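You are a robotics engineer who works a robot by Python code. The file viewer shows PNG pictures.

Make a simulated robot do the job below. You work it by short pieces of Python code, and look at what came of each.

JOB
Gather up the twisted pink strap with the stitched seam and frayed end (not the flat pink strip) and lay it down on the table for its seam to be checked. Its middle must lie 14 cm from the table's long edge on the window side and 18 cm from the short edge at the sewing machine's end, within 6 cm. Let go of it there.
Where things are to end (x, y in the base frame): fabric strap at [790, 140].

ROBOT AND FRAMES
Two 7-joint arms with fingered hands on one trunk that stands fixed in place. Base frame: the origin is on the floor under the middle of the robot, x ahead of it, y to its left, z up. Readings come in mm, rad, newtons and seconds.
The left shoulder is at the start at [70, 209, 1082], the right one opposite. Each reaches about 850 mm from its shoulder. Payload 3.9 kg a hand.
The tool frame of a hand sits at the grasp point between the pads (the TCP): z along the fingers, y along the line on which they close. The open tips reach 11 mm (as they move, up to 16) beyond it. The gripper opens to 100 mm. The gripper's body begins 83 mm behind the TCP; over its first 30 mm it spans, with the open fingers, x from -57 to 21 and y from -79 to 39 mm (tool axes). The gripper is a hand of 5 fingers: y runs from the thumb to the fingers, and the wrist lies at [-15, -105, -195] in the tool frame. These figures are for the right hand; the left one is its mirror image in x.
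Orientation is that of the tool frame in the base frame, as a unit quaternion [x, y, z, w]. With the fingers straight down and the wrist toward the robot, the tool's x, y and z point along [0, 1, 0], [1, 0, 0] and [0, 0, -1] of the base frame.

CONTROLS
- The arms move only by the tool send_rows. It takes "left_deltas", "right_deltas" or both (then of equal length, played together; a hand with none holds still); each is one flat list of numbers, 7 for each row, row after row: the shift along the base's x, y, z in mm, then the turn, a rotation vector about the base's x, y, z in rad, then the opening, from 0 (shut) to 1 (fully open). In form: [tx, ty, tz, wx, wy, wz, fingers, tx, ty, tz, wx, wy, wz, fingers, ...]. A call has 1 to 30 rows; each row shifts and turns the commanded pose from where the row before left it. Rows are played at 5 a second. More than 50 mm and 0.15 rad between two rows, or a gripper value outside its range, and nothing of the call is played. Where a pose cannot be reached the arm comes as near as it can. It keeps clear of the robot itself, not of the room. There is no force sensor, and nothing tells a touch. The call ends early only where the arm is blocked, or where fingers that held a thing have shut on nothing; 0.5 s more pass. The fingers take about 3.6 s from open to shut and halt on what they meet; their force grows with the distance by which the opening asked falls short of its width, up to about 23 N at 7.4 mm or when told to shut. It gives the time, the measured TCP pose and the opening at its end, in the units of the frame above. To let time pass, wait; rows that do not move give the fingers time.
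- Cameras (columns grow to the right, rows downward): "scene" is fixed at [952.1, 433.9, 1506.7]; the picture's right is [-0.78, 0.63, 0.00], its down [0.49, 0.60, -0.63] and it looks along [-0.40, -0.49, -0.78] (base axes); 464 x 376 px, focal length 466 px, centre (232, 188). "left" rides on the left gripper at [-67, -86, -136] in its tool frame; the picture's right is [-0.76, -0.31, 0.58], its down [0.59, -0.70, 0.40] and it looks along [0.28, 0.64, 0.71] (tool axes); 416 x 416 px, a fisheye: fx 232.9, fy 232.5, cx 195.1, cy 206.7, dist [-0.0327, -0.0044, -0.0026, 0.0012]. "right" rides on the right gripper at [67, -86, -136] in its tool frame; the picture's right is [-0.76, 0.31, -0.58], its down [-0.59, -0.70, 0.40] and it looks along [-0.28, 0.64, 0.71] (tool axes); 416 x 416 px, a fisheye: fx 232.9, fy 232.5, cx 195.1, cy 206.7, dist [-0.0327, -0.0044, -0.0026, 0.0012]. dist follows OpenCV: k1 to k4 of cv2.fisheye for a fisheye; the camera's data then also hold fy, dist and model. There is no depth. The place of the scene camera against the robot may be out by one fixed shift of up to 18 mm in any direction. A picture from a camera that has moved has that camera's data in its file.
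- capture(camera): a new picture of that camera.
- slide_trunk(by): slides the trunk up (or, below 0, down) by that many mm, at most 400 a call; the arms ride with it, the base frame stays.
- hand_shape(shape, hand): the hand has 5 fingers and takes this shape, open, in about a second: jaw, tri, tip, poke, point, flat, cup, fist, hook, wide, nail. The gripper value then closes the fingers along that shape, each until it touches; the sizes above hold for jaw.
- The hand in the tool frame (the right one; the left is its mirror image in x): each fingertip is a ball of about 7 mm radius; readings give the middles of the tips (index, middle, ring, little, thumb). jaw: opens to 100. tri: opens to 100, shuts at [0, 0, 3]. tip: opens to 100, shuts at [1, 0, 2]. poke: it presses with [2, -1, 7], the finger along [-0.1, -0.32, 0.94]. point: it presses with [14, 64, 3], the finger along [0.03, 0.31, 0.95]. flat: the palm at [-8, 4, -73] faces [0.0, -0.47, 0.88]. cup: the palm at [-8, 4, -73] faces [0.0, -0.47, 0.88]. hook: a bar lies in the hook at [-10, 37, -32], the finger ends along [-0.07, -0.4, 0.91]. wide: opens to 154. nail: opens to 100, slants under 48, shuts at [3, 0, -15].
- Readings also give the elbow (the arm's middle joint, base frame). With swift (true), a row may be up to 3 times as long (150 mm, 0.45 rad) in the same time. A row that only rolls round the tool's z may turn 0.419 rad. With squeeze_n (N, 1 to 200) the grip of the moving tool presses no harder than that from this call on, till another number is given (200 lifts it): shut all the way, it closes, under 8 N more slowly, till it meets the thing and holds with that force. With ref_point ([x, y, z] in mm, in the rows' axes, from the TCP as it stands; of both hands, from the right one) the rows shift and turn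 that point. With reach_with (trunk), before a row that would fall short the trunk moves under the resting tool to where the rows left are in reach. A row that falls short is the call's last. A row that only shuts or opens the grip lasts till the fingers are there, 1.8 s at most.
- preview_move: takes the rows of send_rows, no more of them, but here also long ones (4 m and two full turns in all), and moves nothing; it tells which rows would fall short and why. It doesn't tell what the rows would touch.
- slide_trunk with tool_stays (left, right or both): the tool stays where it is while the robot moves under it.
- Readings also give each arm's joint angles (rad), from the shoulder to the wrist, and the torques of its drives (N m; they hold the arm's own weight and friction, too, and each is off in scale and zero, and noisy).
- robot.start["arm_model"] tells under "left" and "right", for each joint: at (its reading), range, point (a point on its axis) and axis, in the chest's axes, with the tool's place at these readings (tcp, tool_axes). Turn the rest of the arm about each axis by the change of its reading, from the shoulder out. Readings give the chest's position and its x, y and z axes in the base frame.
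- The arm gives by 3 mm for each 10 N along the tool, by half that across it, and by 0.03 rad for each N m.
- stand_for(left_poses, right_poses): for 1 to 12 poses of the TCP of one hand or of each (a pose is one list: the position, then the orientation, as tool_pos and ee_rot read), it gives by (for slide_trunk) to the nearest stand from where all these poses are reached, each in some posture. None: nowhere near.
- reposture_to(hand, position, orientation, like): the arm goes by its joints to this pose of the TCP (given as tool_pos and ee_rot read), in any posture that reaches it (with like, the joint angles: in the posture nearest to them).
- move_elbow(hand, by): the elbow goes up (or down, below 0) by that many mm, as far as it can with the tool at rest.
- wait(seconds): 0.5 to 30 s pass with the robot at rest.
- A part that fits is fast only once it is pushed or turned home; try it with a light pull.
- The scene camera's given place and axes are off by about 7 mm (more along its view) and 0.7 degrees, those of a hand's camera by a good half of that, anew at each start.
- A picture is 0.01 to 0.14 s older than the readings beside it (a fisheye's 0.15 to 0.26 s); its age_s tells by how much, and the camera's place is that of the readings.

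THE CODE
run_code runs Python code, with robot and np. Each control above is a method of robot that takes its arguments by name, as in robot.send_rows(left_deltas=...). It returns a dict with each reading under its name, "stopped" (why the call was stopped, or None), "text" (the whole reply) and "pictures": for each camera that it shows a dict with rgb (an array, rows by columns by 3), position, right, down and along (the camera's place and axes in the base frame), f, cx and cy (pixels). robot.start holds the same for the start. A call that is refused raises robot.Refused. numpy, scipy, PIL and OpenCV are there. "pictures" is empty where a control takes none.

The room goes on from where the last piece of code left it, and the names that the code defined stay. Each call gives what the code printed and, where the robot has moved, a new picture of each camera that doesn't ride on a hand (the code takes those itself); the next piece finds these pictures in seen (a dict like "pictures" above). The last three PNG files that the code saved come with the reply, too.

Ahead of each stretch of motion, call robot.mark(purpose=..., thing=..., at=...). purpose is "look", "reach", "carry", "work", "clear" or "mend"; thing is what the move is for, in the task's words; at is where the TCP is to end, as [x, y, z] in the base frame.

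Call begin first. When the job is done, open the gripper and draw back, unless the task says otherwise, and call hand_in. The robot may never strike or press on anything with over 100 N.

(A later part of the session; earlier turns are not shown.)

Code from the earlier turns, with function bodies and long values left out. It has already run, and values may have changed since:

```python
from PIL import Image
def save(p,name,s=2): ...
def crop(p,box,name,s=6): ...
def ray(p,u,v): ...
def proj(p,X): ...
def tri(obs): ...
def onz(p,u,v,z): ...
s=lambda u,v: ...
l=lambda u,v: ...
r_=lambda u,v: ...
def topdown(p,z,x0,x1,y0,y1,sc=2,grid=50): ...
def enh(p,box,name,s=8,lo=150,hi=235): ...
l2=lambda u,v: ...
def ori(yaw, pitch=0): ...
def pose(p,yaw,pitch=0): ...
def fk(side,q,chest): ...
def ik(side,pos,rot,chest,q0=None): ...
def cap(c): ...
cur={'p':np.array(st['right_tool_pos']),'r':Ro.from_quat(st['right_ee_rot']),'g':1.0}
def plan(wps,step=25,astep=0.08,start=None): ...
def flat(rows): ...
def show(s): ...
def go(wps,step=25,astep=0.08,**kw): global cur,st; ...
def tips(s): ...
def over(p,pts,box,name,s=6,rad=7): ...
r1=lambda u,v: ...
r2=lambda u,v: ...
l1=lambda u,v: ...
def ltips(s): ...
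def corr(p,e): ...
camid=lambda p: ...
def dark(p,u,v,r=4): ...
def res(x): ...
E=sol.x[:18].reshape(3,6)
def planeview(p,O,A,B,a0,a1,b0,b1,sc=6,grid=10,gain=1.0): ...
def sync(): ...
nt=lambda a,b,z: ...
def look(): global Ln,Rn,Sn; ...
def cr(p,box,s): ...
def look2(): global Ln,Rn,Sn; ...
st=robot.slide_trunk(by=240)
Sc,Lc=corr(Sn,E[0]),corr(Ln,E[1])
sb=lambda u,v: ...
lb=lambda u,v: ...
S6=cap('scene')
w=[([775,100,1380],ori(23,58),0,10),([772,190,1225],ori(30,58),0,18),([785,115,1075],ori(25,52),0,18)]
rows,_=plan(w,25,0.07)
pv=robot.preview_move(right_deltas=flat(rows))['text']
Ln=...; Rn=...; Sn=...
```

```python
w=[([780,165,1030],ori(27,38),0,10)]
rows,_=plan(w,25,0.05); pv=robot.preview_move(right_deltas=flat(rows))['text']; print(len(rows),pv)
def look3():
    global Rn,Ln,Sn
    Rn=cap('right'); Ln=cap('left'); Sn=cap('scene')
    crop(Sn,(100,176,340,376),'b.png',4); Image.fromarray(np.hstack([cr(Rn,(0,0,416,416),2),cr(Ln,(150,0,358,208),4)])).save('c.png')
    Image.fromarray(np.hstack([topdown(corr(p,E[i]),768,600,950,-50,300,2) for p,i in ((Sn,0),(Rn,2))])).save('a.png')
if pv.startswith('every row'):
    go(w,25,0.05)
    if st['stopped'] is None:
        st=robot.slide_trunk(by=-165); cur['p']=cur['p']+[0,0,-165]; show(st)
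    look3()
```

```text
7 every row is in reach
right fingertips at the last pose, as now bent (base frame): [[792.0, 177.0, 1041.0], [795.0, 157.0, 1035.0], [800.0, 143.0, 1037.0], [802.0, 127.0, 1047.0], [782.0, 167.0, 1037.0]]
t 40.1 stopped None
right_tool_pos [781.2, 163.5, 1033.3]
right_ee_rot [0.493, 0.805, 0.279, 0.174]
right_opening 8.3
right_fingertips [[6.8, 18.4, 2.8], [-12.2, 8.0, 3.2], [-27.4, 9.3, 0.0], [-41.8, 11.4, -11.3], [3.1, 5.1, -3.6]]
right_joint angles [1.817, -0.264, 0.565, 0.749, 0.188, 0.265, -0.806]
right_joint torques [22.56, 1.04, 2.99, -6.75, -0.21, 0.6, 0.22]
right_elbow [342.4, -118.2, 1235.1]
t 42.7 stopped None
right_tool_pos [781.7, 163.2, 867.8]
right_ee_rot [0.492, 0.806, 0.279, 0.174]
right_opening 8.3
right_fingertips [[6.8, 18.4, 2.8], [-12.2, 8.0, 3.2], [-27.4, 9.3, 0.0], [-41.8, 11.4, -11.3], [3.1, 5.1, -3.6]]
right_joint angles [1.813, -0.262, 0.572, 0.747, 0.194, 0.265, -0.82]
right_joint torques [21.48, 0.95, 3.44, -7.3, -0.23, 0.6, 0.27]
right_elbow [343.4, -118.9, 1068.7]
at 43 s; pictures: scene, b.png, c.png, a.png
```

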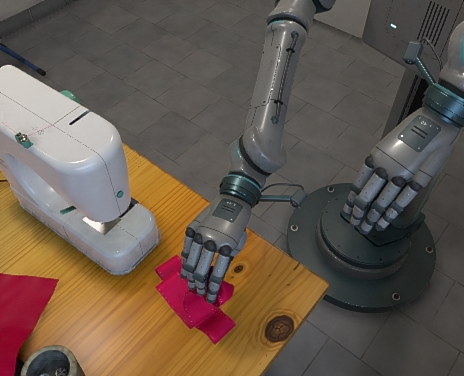

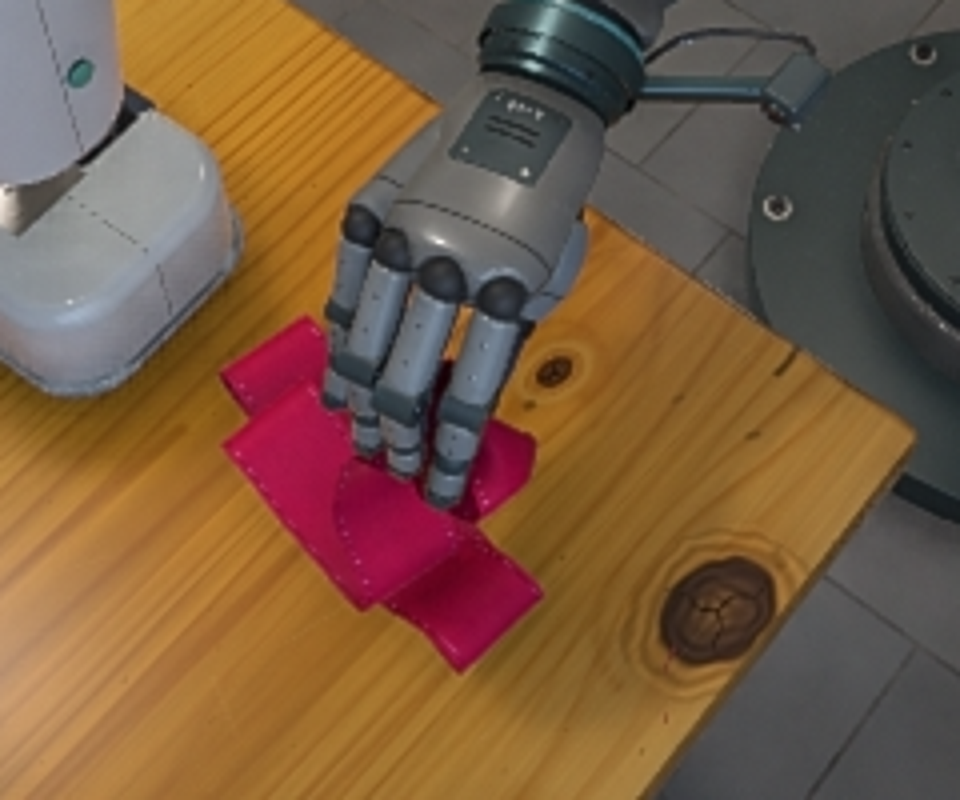

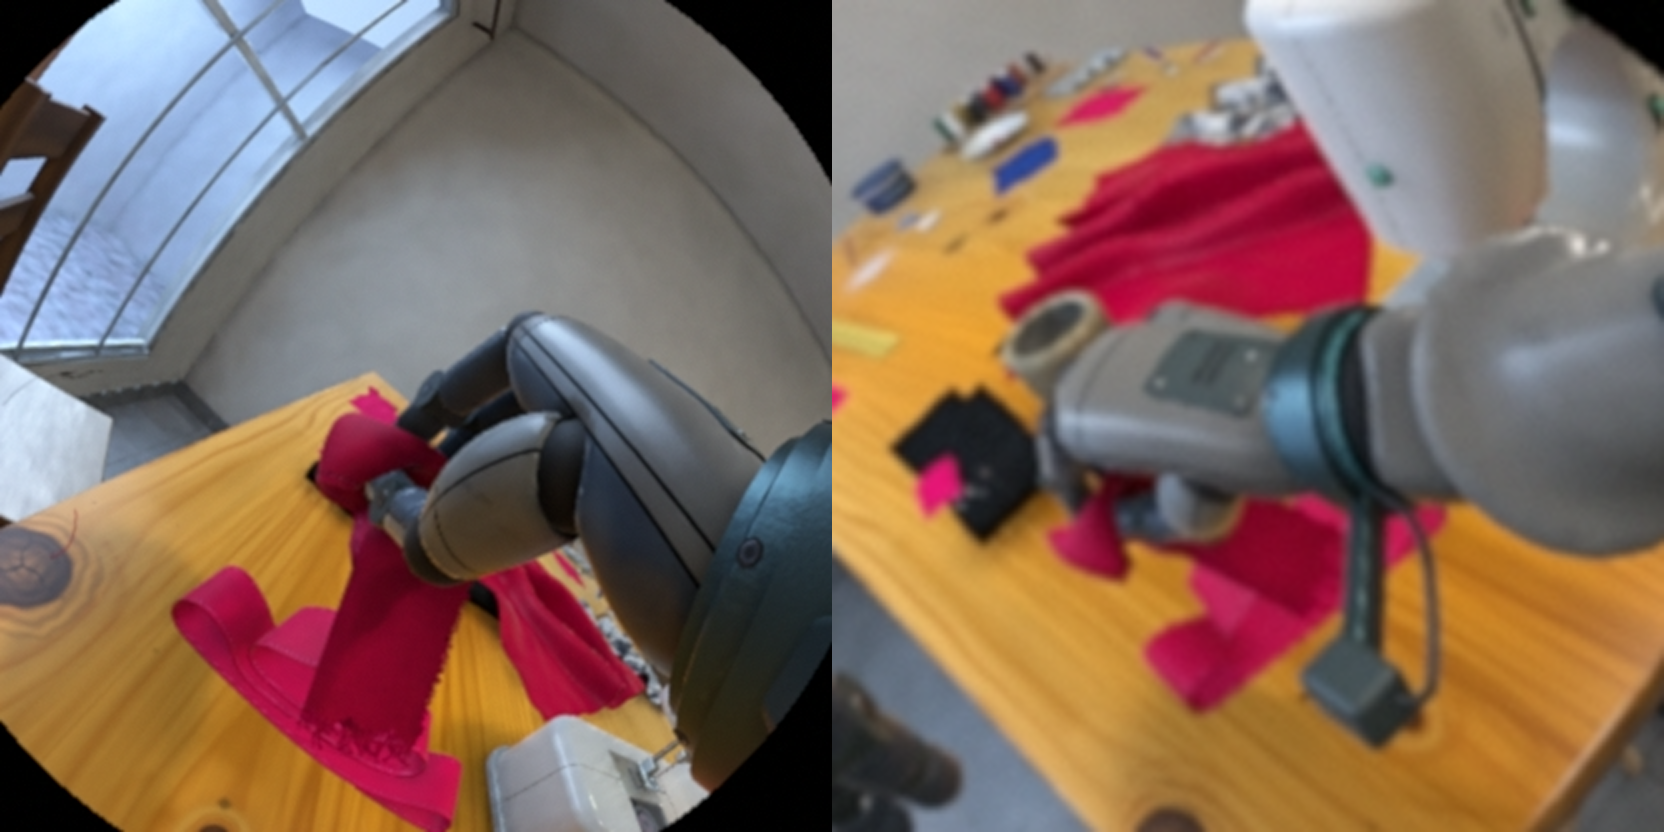

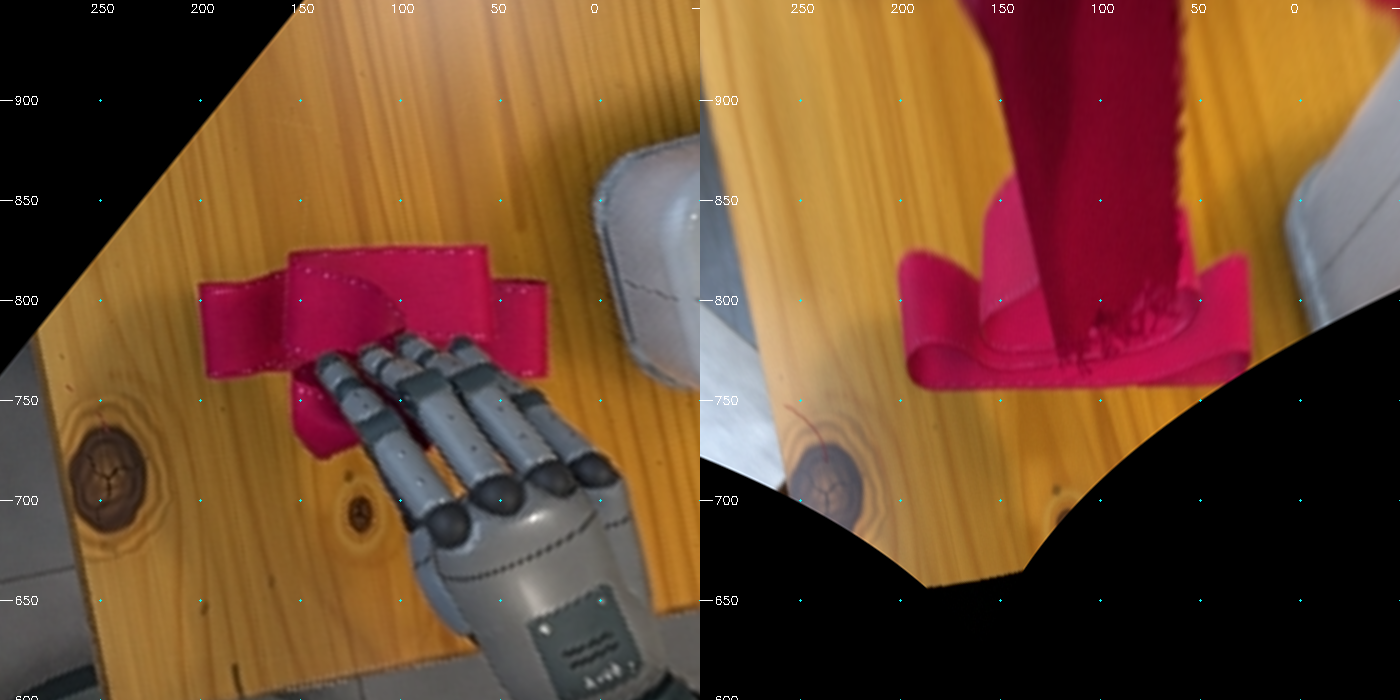

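```python
w=[([768,215,922],ori(33,46),0,10)]
rows,_=plan(w+[([770,190,803],ori(30,42),0,15)],25,0.05); print(robot.preview_move(right_deltas=flat(rows))['text'])
rows,_=plan(w,25,0.05); pv=robot.preview_move(right_deltas=flat(rows))['text']; print(len(rows),pv)
if pv.startswith('every row'):
    robot.mark(purpose='carry',thing='twisted pink strap',at=[770,190,803])
    go(w,25,0.05); look3()
```

```text
every row is in reach
right fingertips at the last pose, as now bent (base frame): [[781.0, 202.0, 816.0], [785.0, 182.0, 810.0], [790.0, 168.0, 812.0], [793.0, 152.0, 822.0], [771.0, 192.0, 812.0]]
8 every row is in reach
right fingertips at the last pose, as now bent (base frame): [[778.0, 227.0, 936.0], [783.0, 208.0, 929.0], [789.0, 194.0, 931.0], [792.0, 178.0, 941.0], [769.0, 217.0, 931.0]]
t 44.9 stopped None
right_tool_pos [770.2, 213.0, 924.4]
right_ee_rot [0.438, 0.81, 0.342, 0.188]
right_opening 8.2
right_fingertips [[6.8, 18.4, 2.8], [-12.2, 9.0, 2.5], [-27.4, 9.3, 0.0], [-41.8, 11.4, -11.3], [3.1, 5.1, -3.6]]
right_joint angles [1.792, -0.244, 0.799, 0.71, -0.138, 0.283, -0.749]
right_joint torques [21.33, 1.08, 4.83, -6.07, -0.22, 0.66, 0.28]
right_elbow [344.1, -118.1, 1067.3]
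at 45 s; pictures: scene, b.png, c.png, a.png
```

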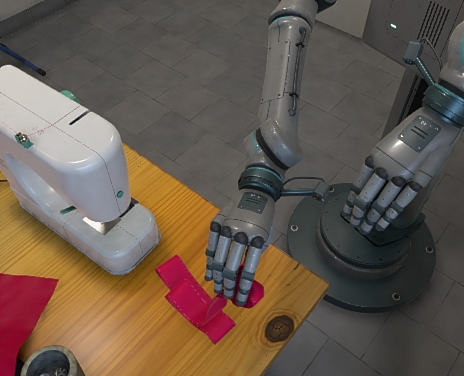

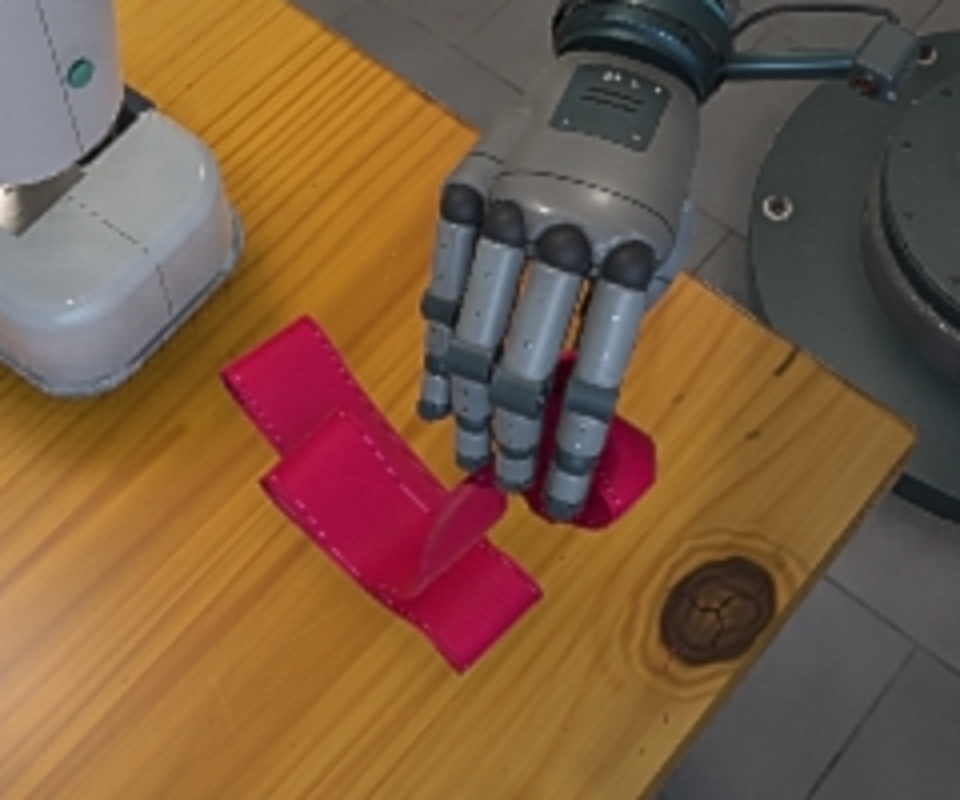

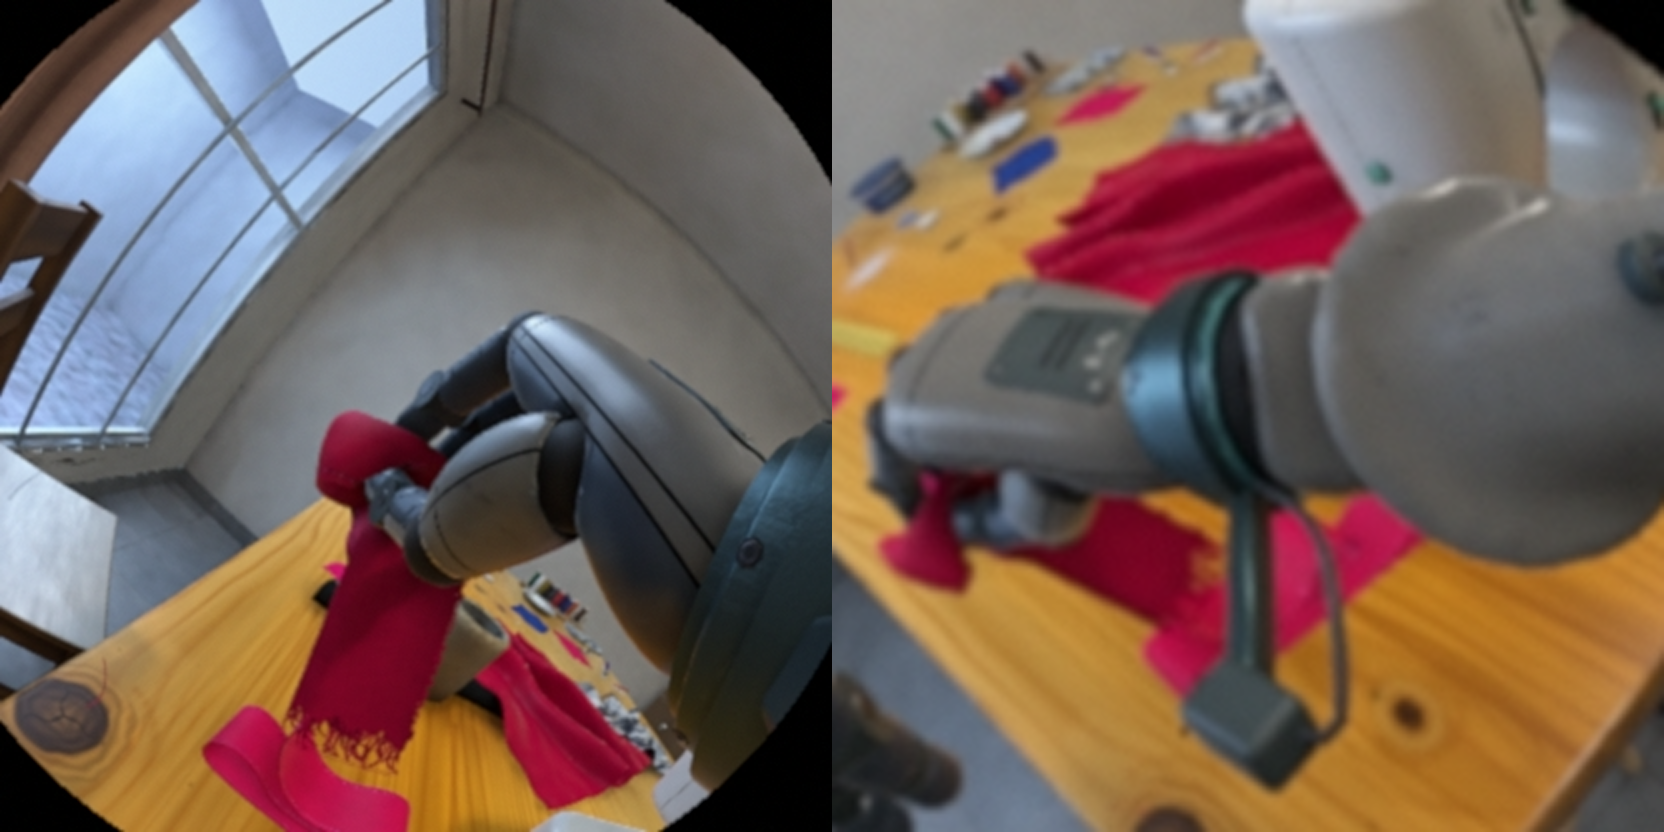

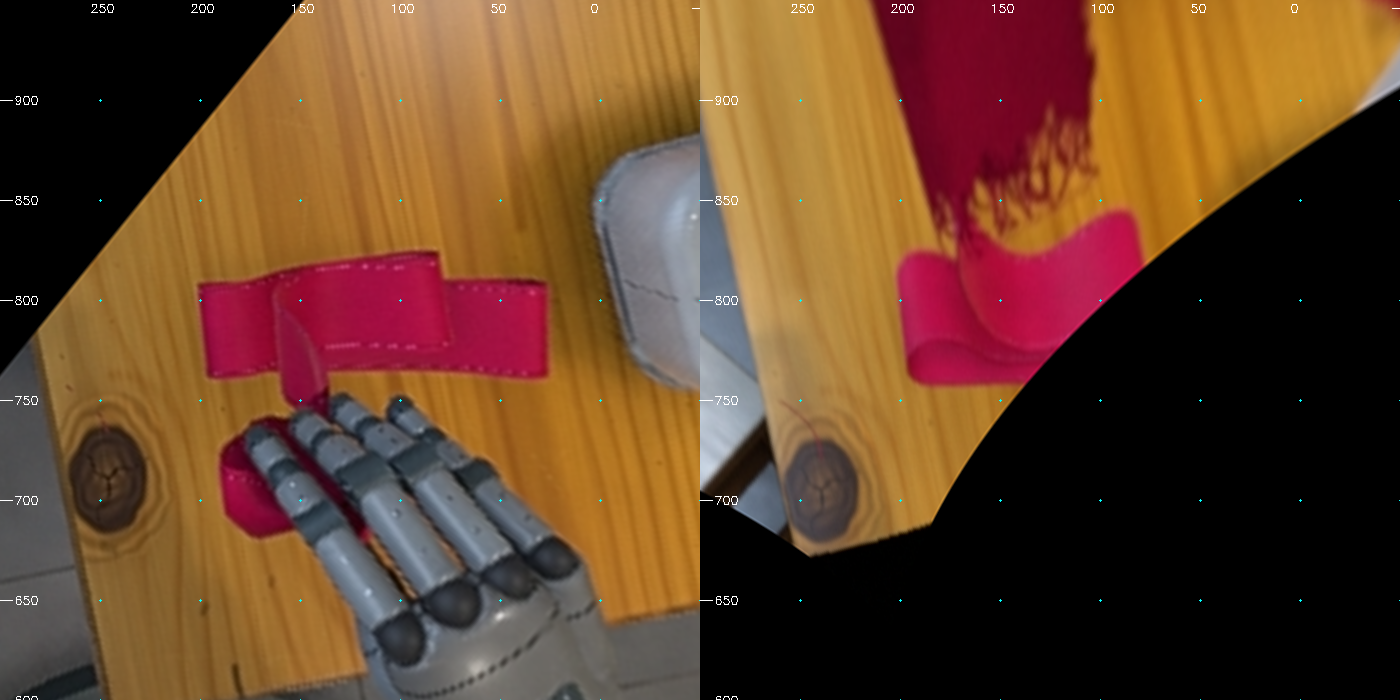

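```python
w=[([769,208,868],ori(31,43),0,14),([772,182,806],ori(28,39),0,10)]
rows,_=plan(w,25,0.05); pv=robot.preview_move(right_deltas=flat(rows))['text']; print(len(rows),pv)
if pv.startswith('every row'):
    go(w,25,0.05); look3()
```

```text
11 every row is in reach
right fingertips at the last pose, as now bent (base frame): [[784.0, 194.0, 818.0], [786.0, 173.0, 811.0], [792.0, 160.0, 814.0], [794.0, 144.0, 824.0], [773.0, 184.0, 814.0]]
t 48.1 stopped None
right_tool_pos [773.3, 180.3, 809.3]
right_ee_rot [0.484, 0.808, 0.287, 0.174]
right_opening 8.1
right_fingertips [[6.8, 18.4, 2.8], [-12.2, 9.0, 2.5], [-27.4, 9.3, 0.0], [-41.8, 11.4, -11.3], [3.1, 5.1, -3.6]]
right_joint angles [1.614, -0.284, 0.656, 0.614, -0.044, 0.307, -0.775]
right_joint torques [21.71, -1.43, 3.64, -6.4, -0.25, 0.5, 0.29]
right_elbow [340.9, -111.2, 1015.5]
at 48 s; pictures: scene, b.png, c.png, a.png
```

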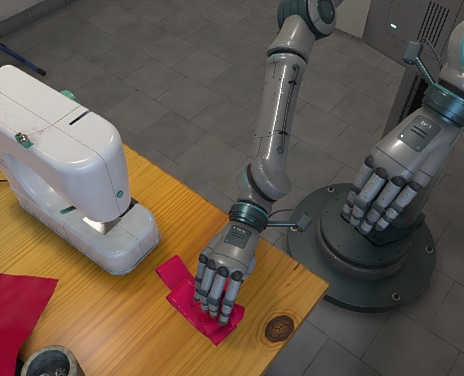

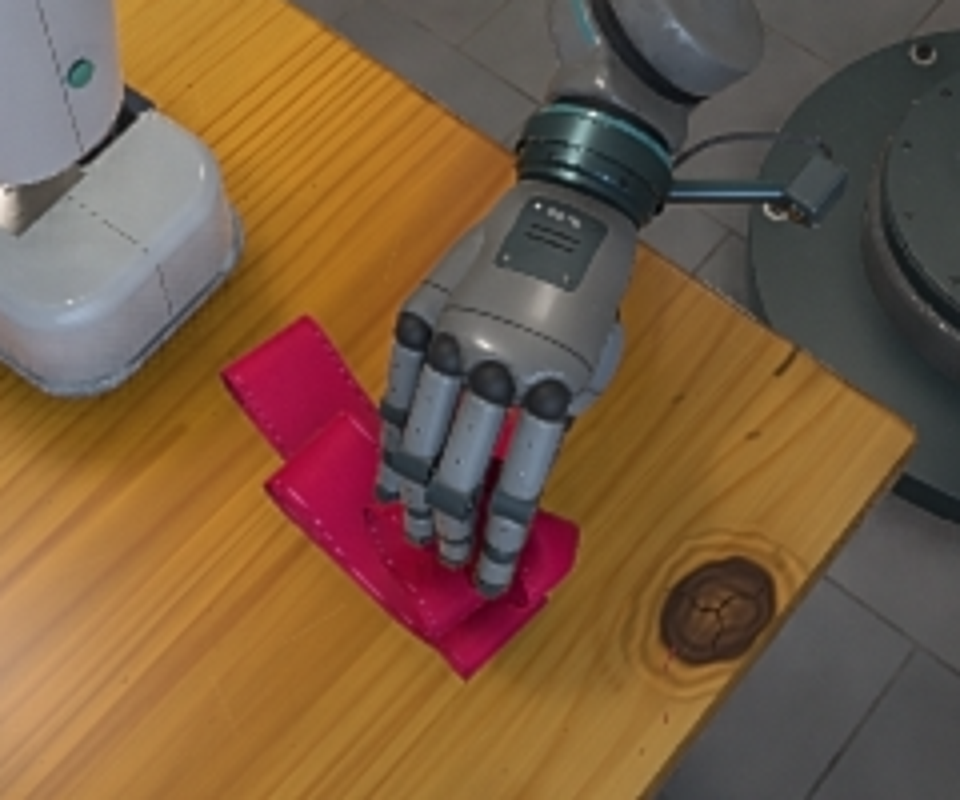

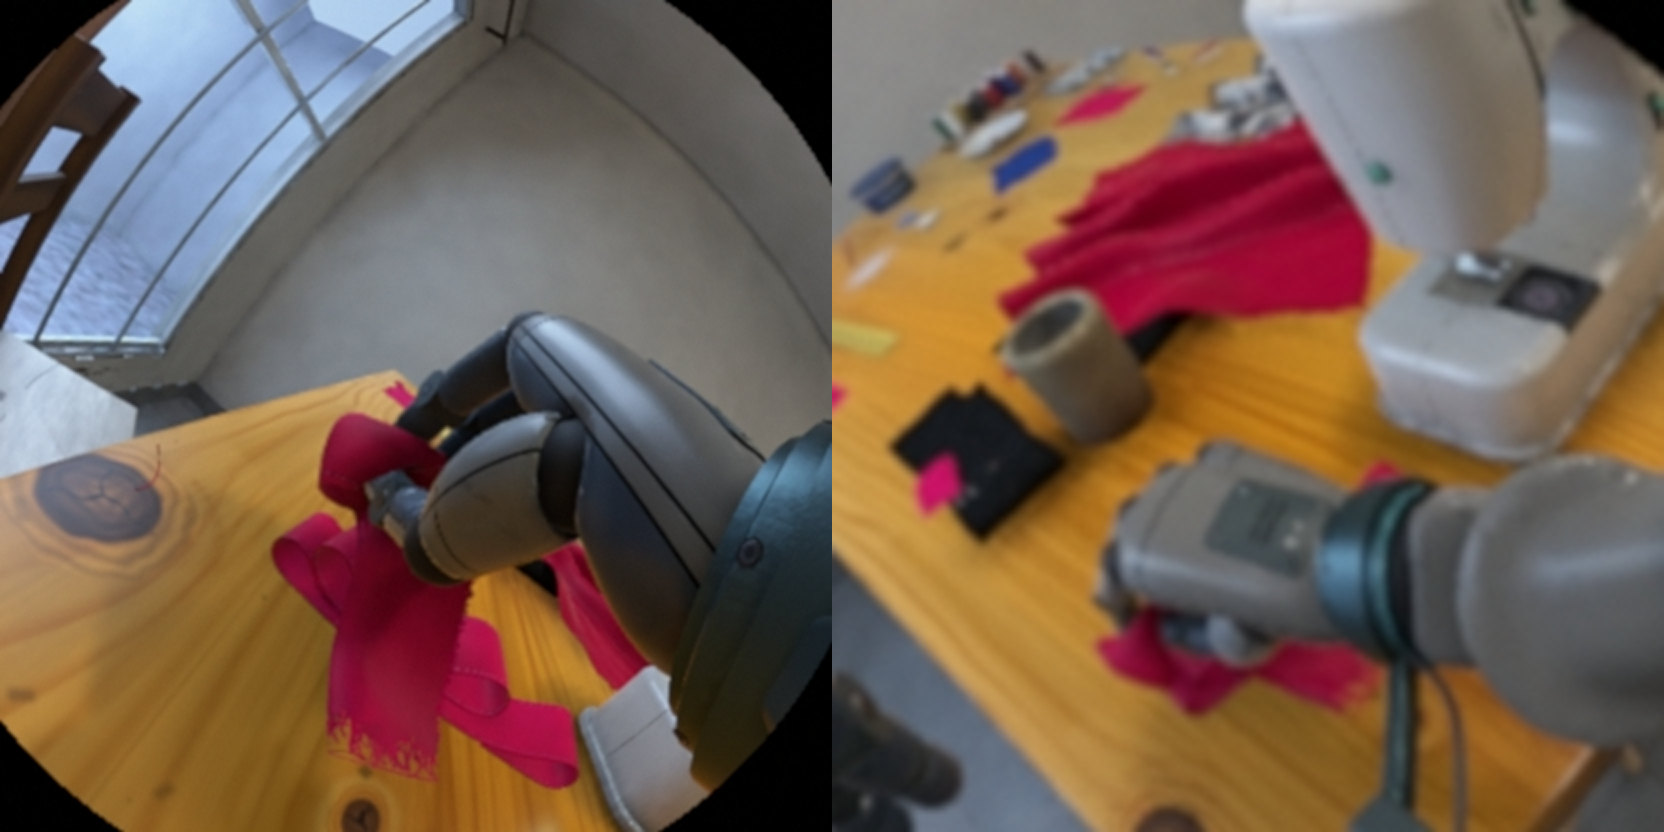

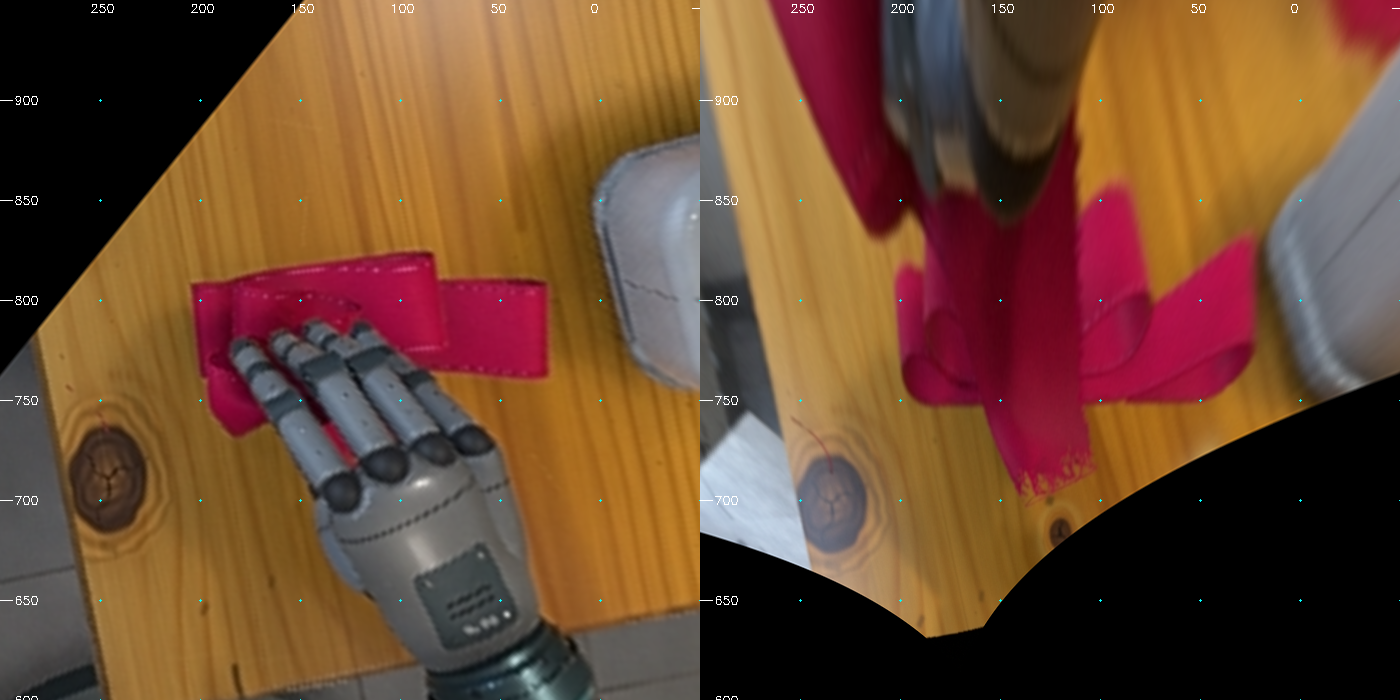

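```python
robot.mark(purpose='clear',thing='twisted pink strap',at=[620,0,940])
rows=[[0,0,0,0,0,0,0.45]]
cur['g']=0.45
r2_,c=plan([([750,170,830],ori(27,37),0.7,8),([720,145,880],ori(24,32),0.85,16)],25,0.06)
st=robot.send_rows(right_deltas=flat(rows+r2_)); cur=c; show(st); look3()
```

```text
t 51.2 stopped None
right_tool_pos [722.5, 144.5, 881.2]
right_ee_rot [0.522, 0.807, 0.232, 0.152]
right_opening 84.2
right_fingertips [[6.0, 48.8, 2.1], [-10.6, 48.9, 4.6], [-28.0, 51.6, -0.5], [-42.9, 48.2, -18.1], [-0.3, -49.0, 2.6]]
right_joint angles [2.122, -0.204, 0.557, 1.208, 0.433, 0.398, -0.941]
right_joint torques [20.03, 2.16, 2.93, -7.09, -0.17, 0.37, 0.18]
right_elbow [320.3, -134.8, 1152.9]
at 51 s; pictures: scene, b.png, c.png, a.png
```

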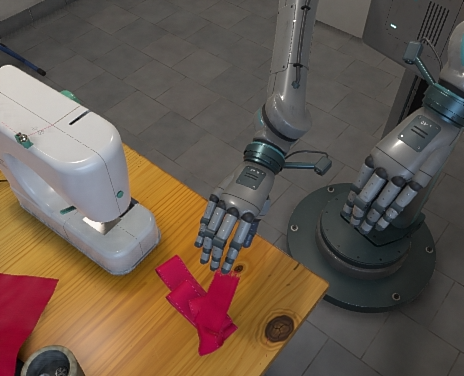

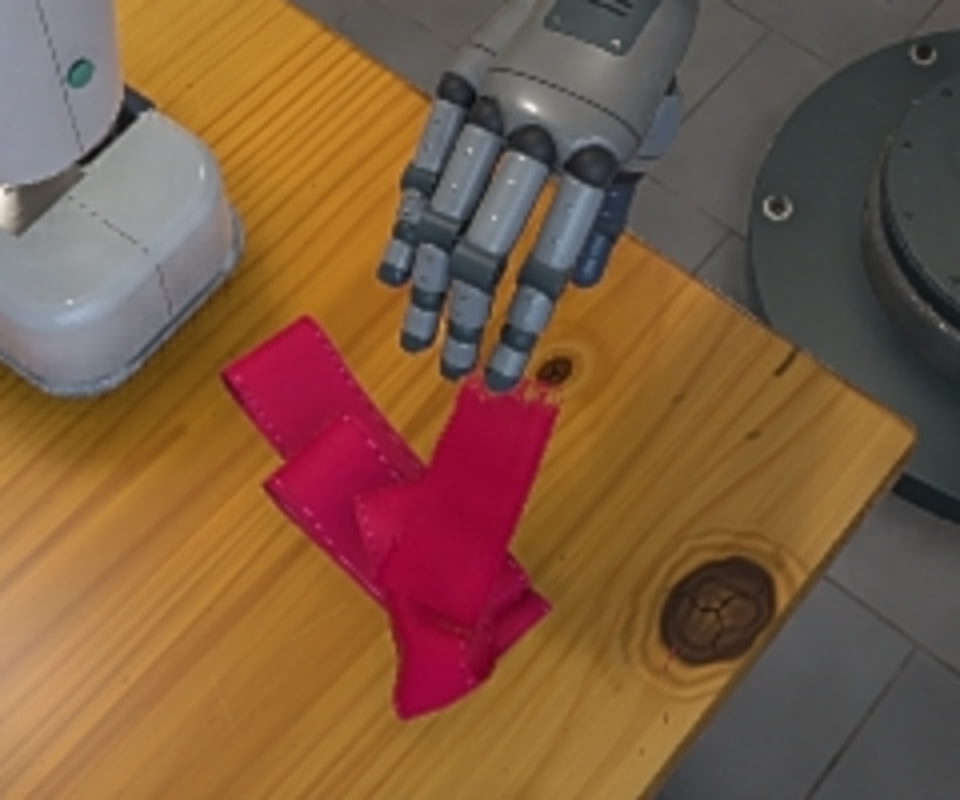

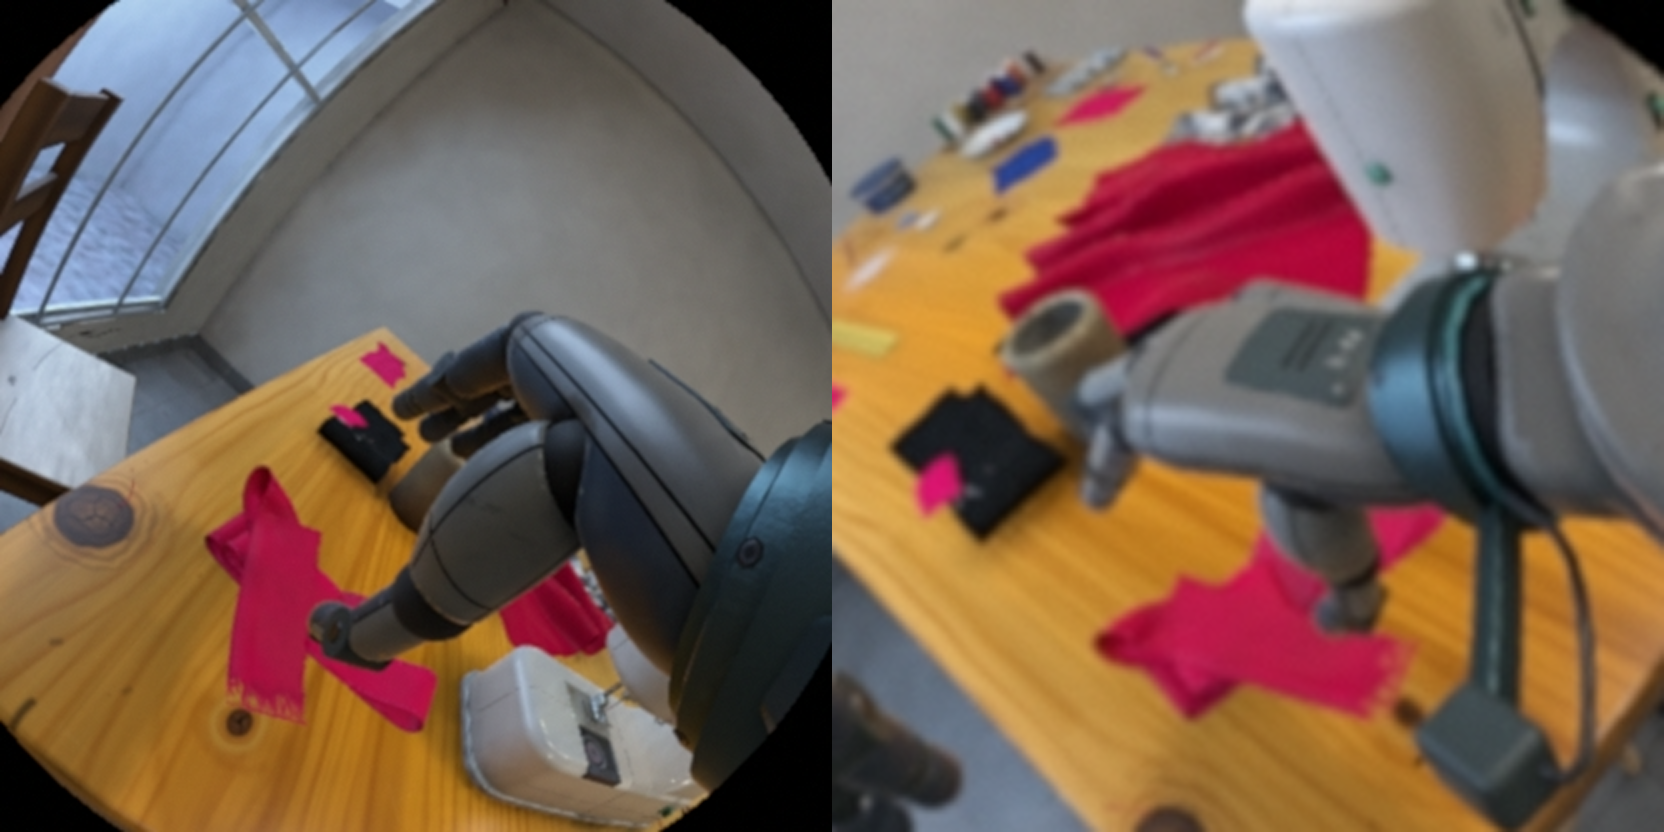

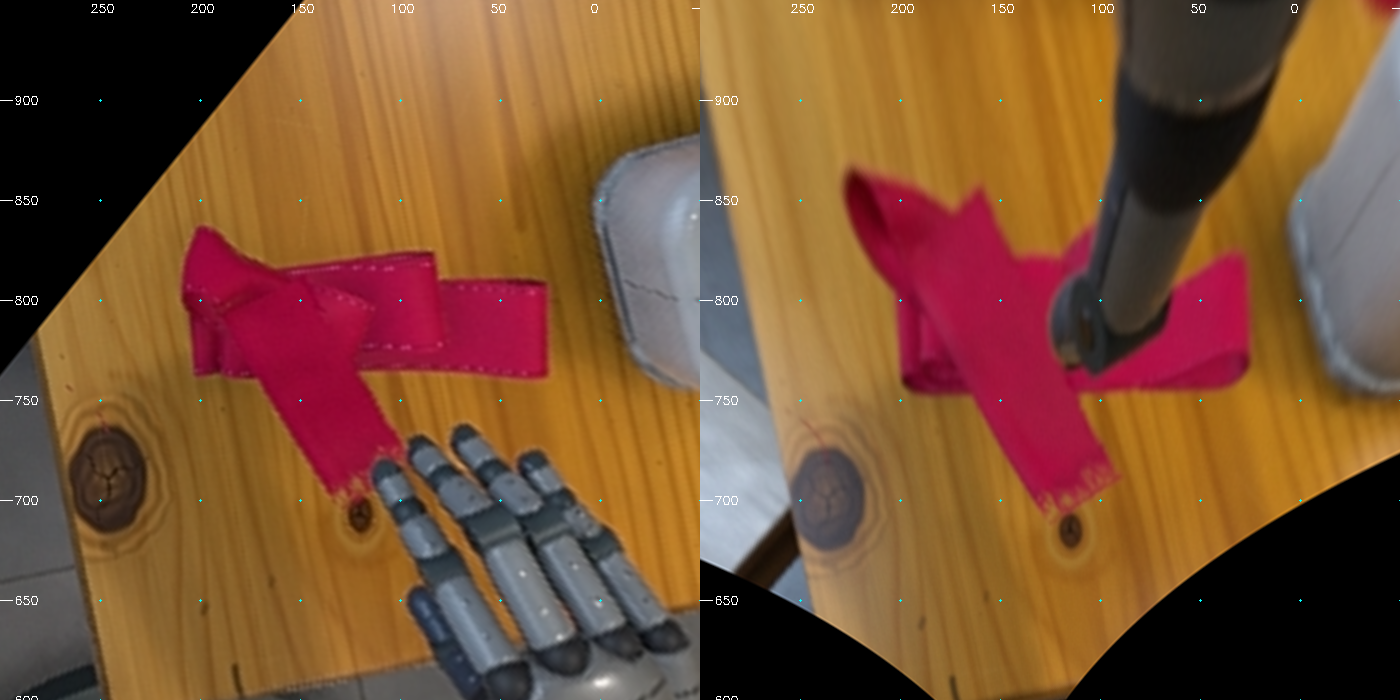

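```python
go([([620,0,940],ori(12,15),1.0,25)],25,0.07); look3()
Sc=corr(Sn,E[0]); td=topdown(Sc,770,650,900,10,260,1,grid=0).astype(int)
m=(td[...,0]>100)&(td[...,1]<45)&(td[...,2]>35); rr,cc=np.nonzero(m)
print('outline centre',900-rr.mean(),260-cc.mean(),'x',900-rr.max(),900-rr.min(),'y',260-cc.max(),260-cc.min())
print('machine shift',onz(Sc,119.8,193.8,935)-onz(Sc,124.7,189.3,935))
```

```text
t 53.8 stopped None
right_tool_pos [619.5, -2.9, 944.0]
right_ee_rot [0.622, 0.771, 0.103, 0.084]
right_opening 99.3
right_fingertips [[6.2, 54.8, 0.2], [-11.1, 57.6, 4.5], [-27.5, 57.6, 0.1], [-43.0, 52.3, -20.1], [0.4, -57.8, 3.1]]
right_joint angles [2.632, 0.103, 0.539, 1.782, 1.395, 0.445, -1.756]
right_joint torques [15.08, 1.75, 3.74, -7.08, -0.3, -0.08, 0.21]
right_elbow [232.6, -224.1, 1269.6]
outline centre 780.9988297249854 124.71462007857562 x 701 837 y 28 209
machine shift [10.4763926   2.95035275  0.        ]
at 54 s; pictures: scene, b.png, c.png, a.png
```

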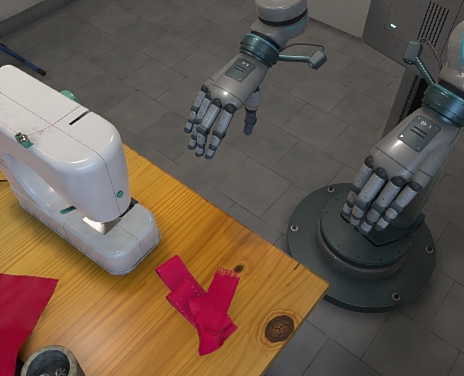

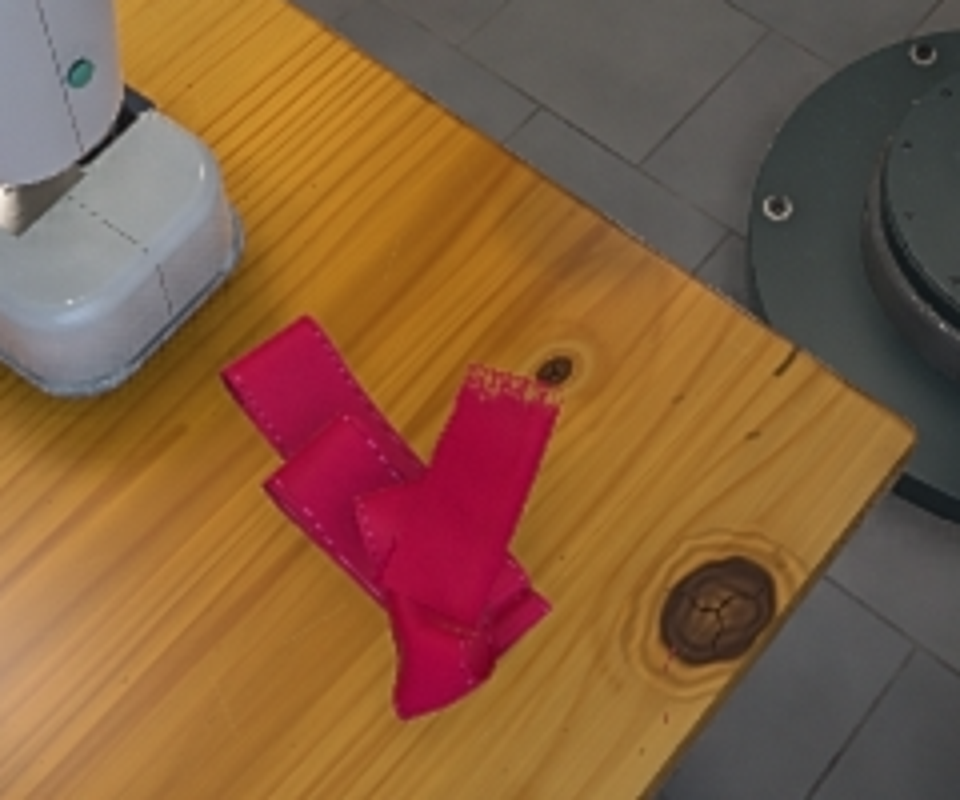

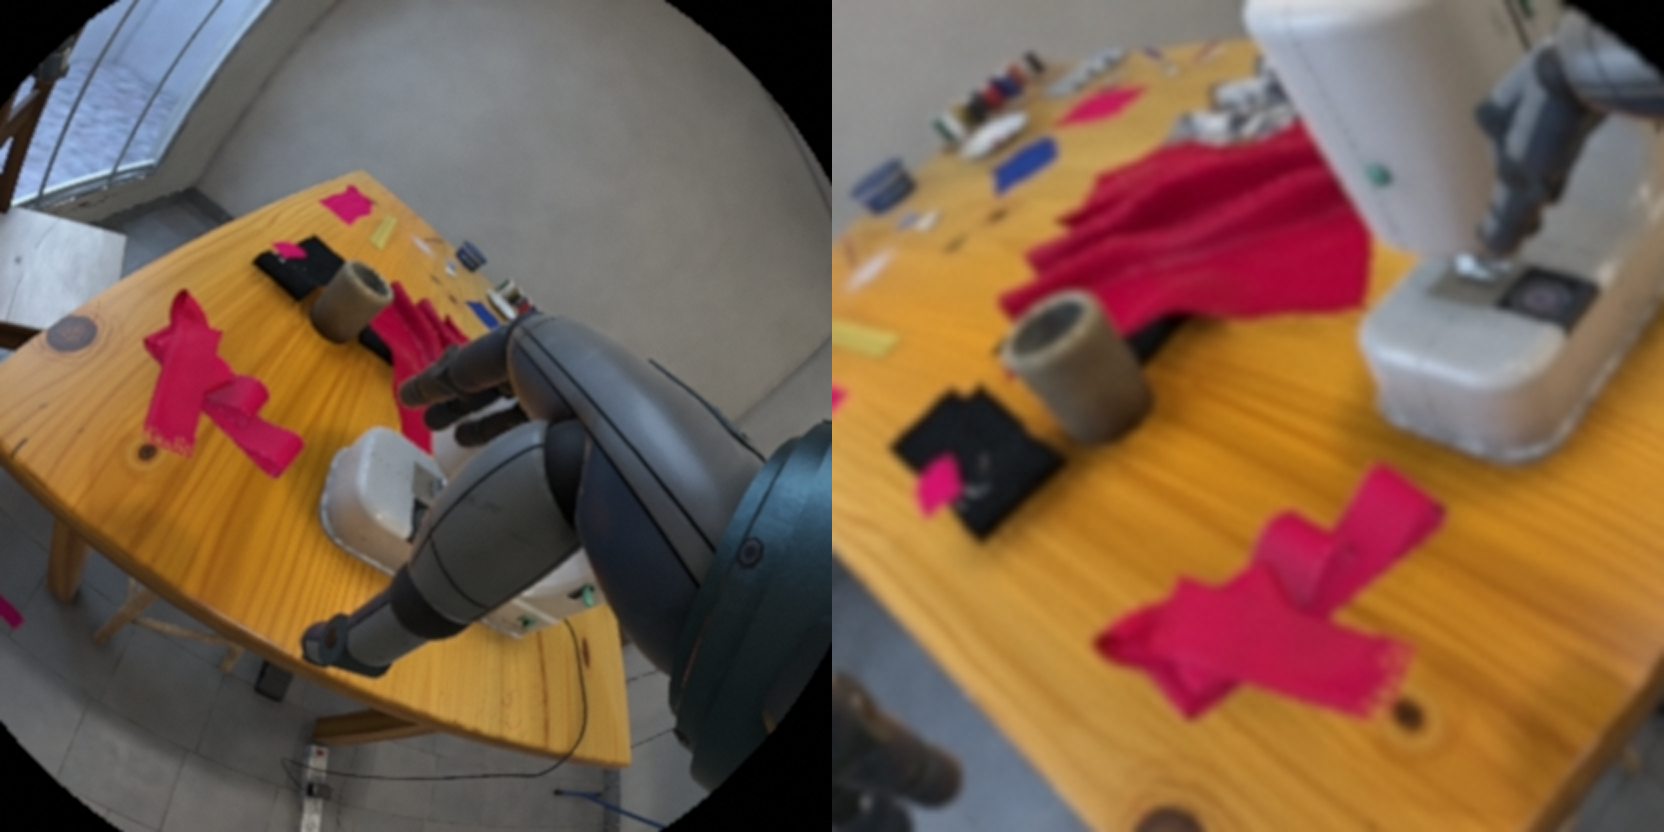

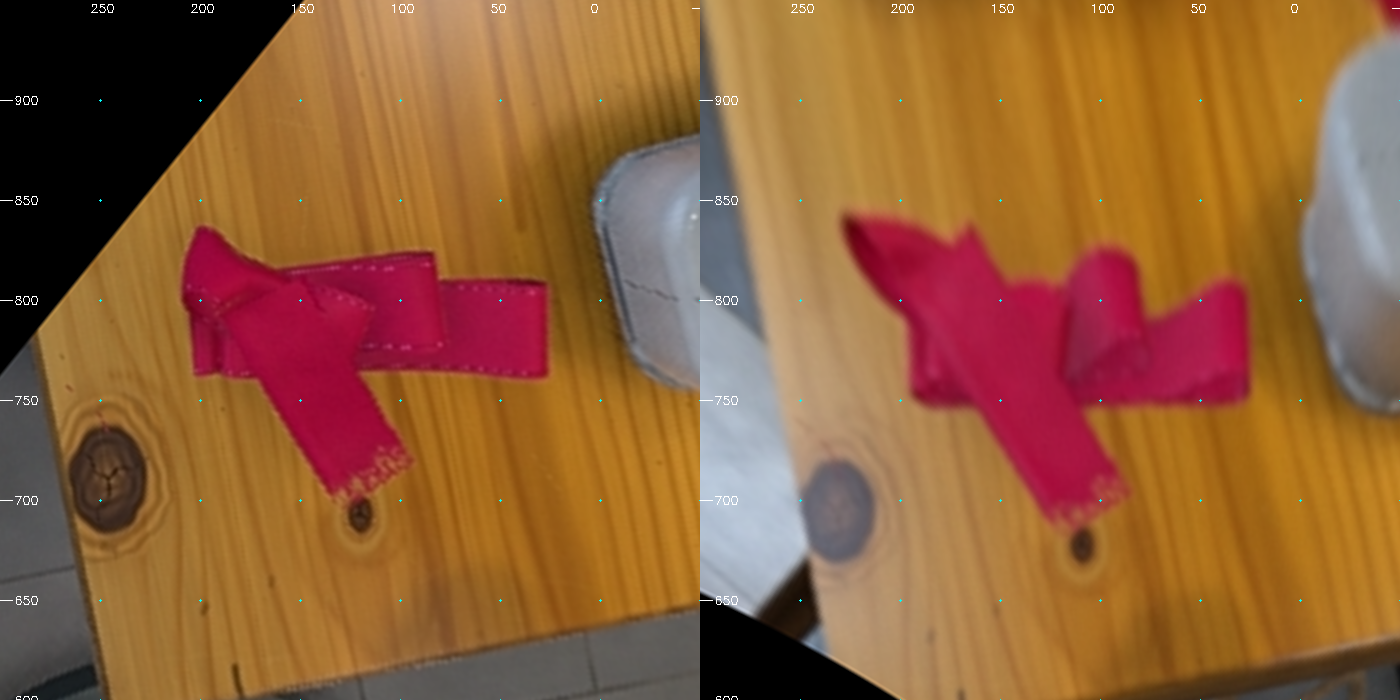

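Request:
hand_in()

```text
Handed in.
```

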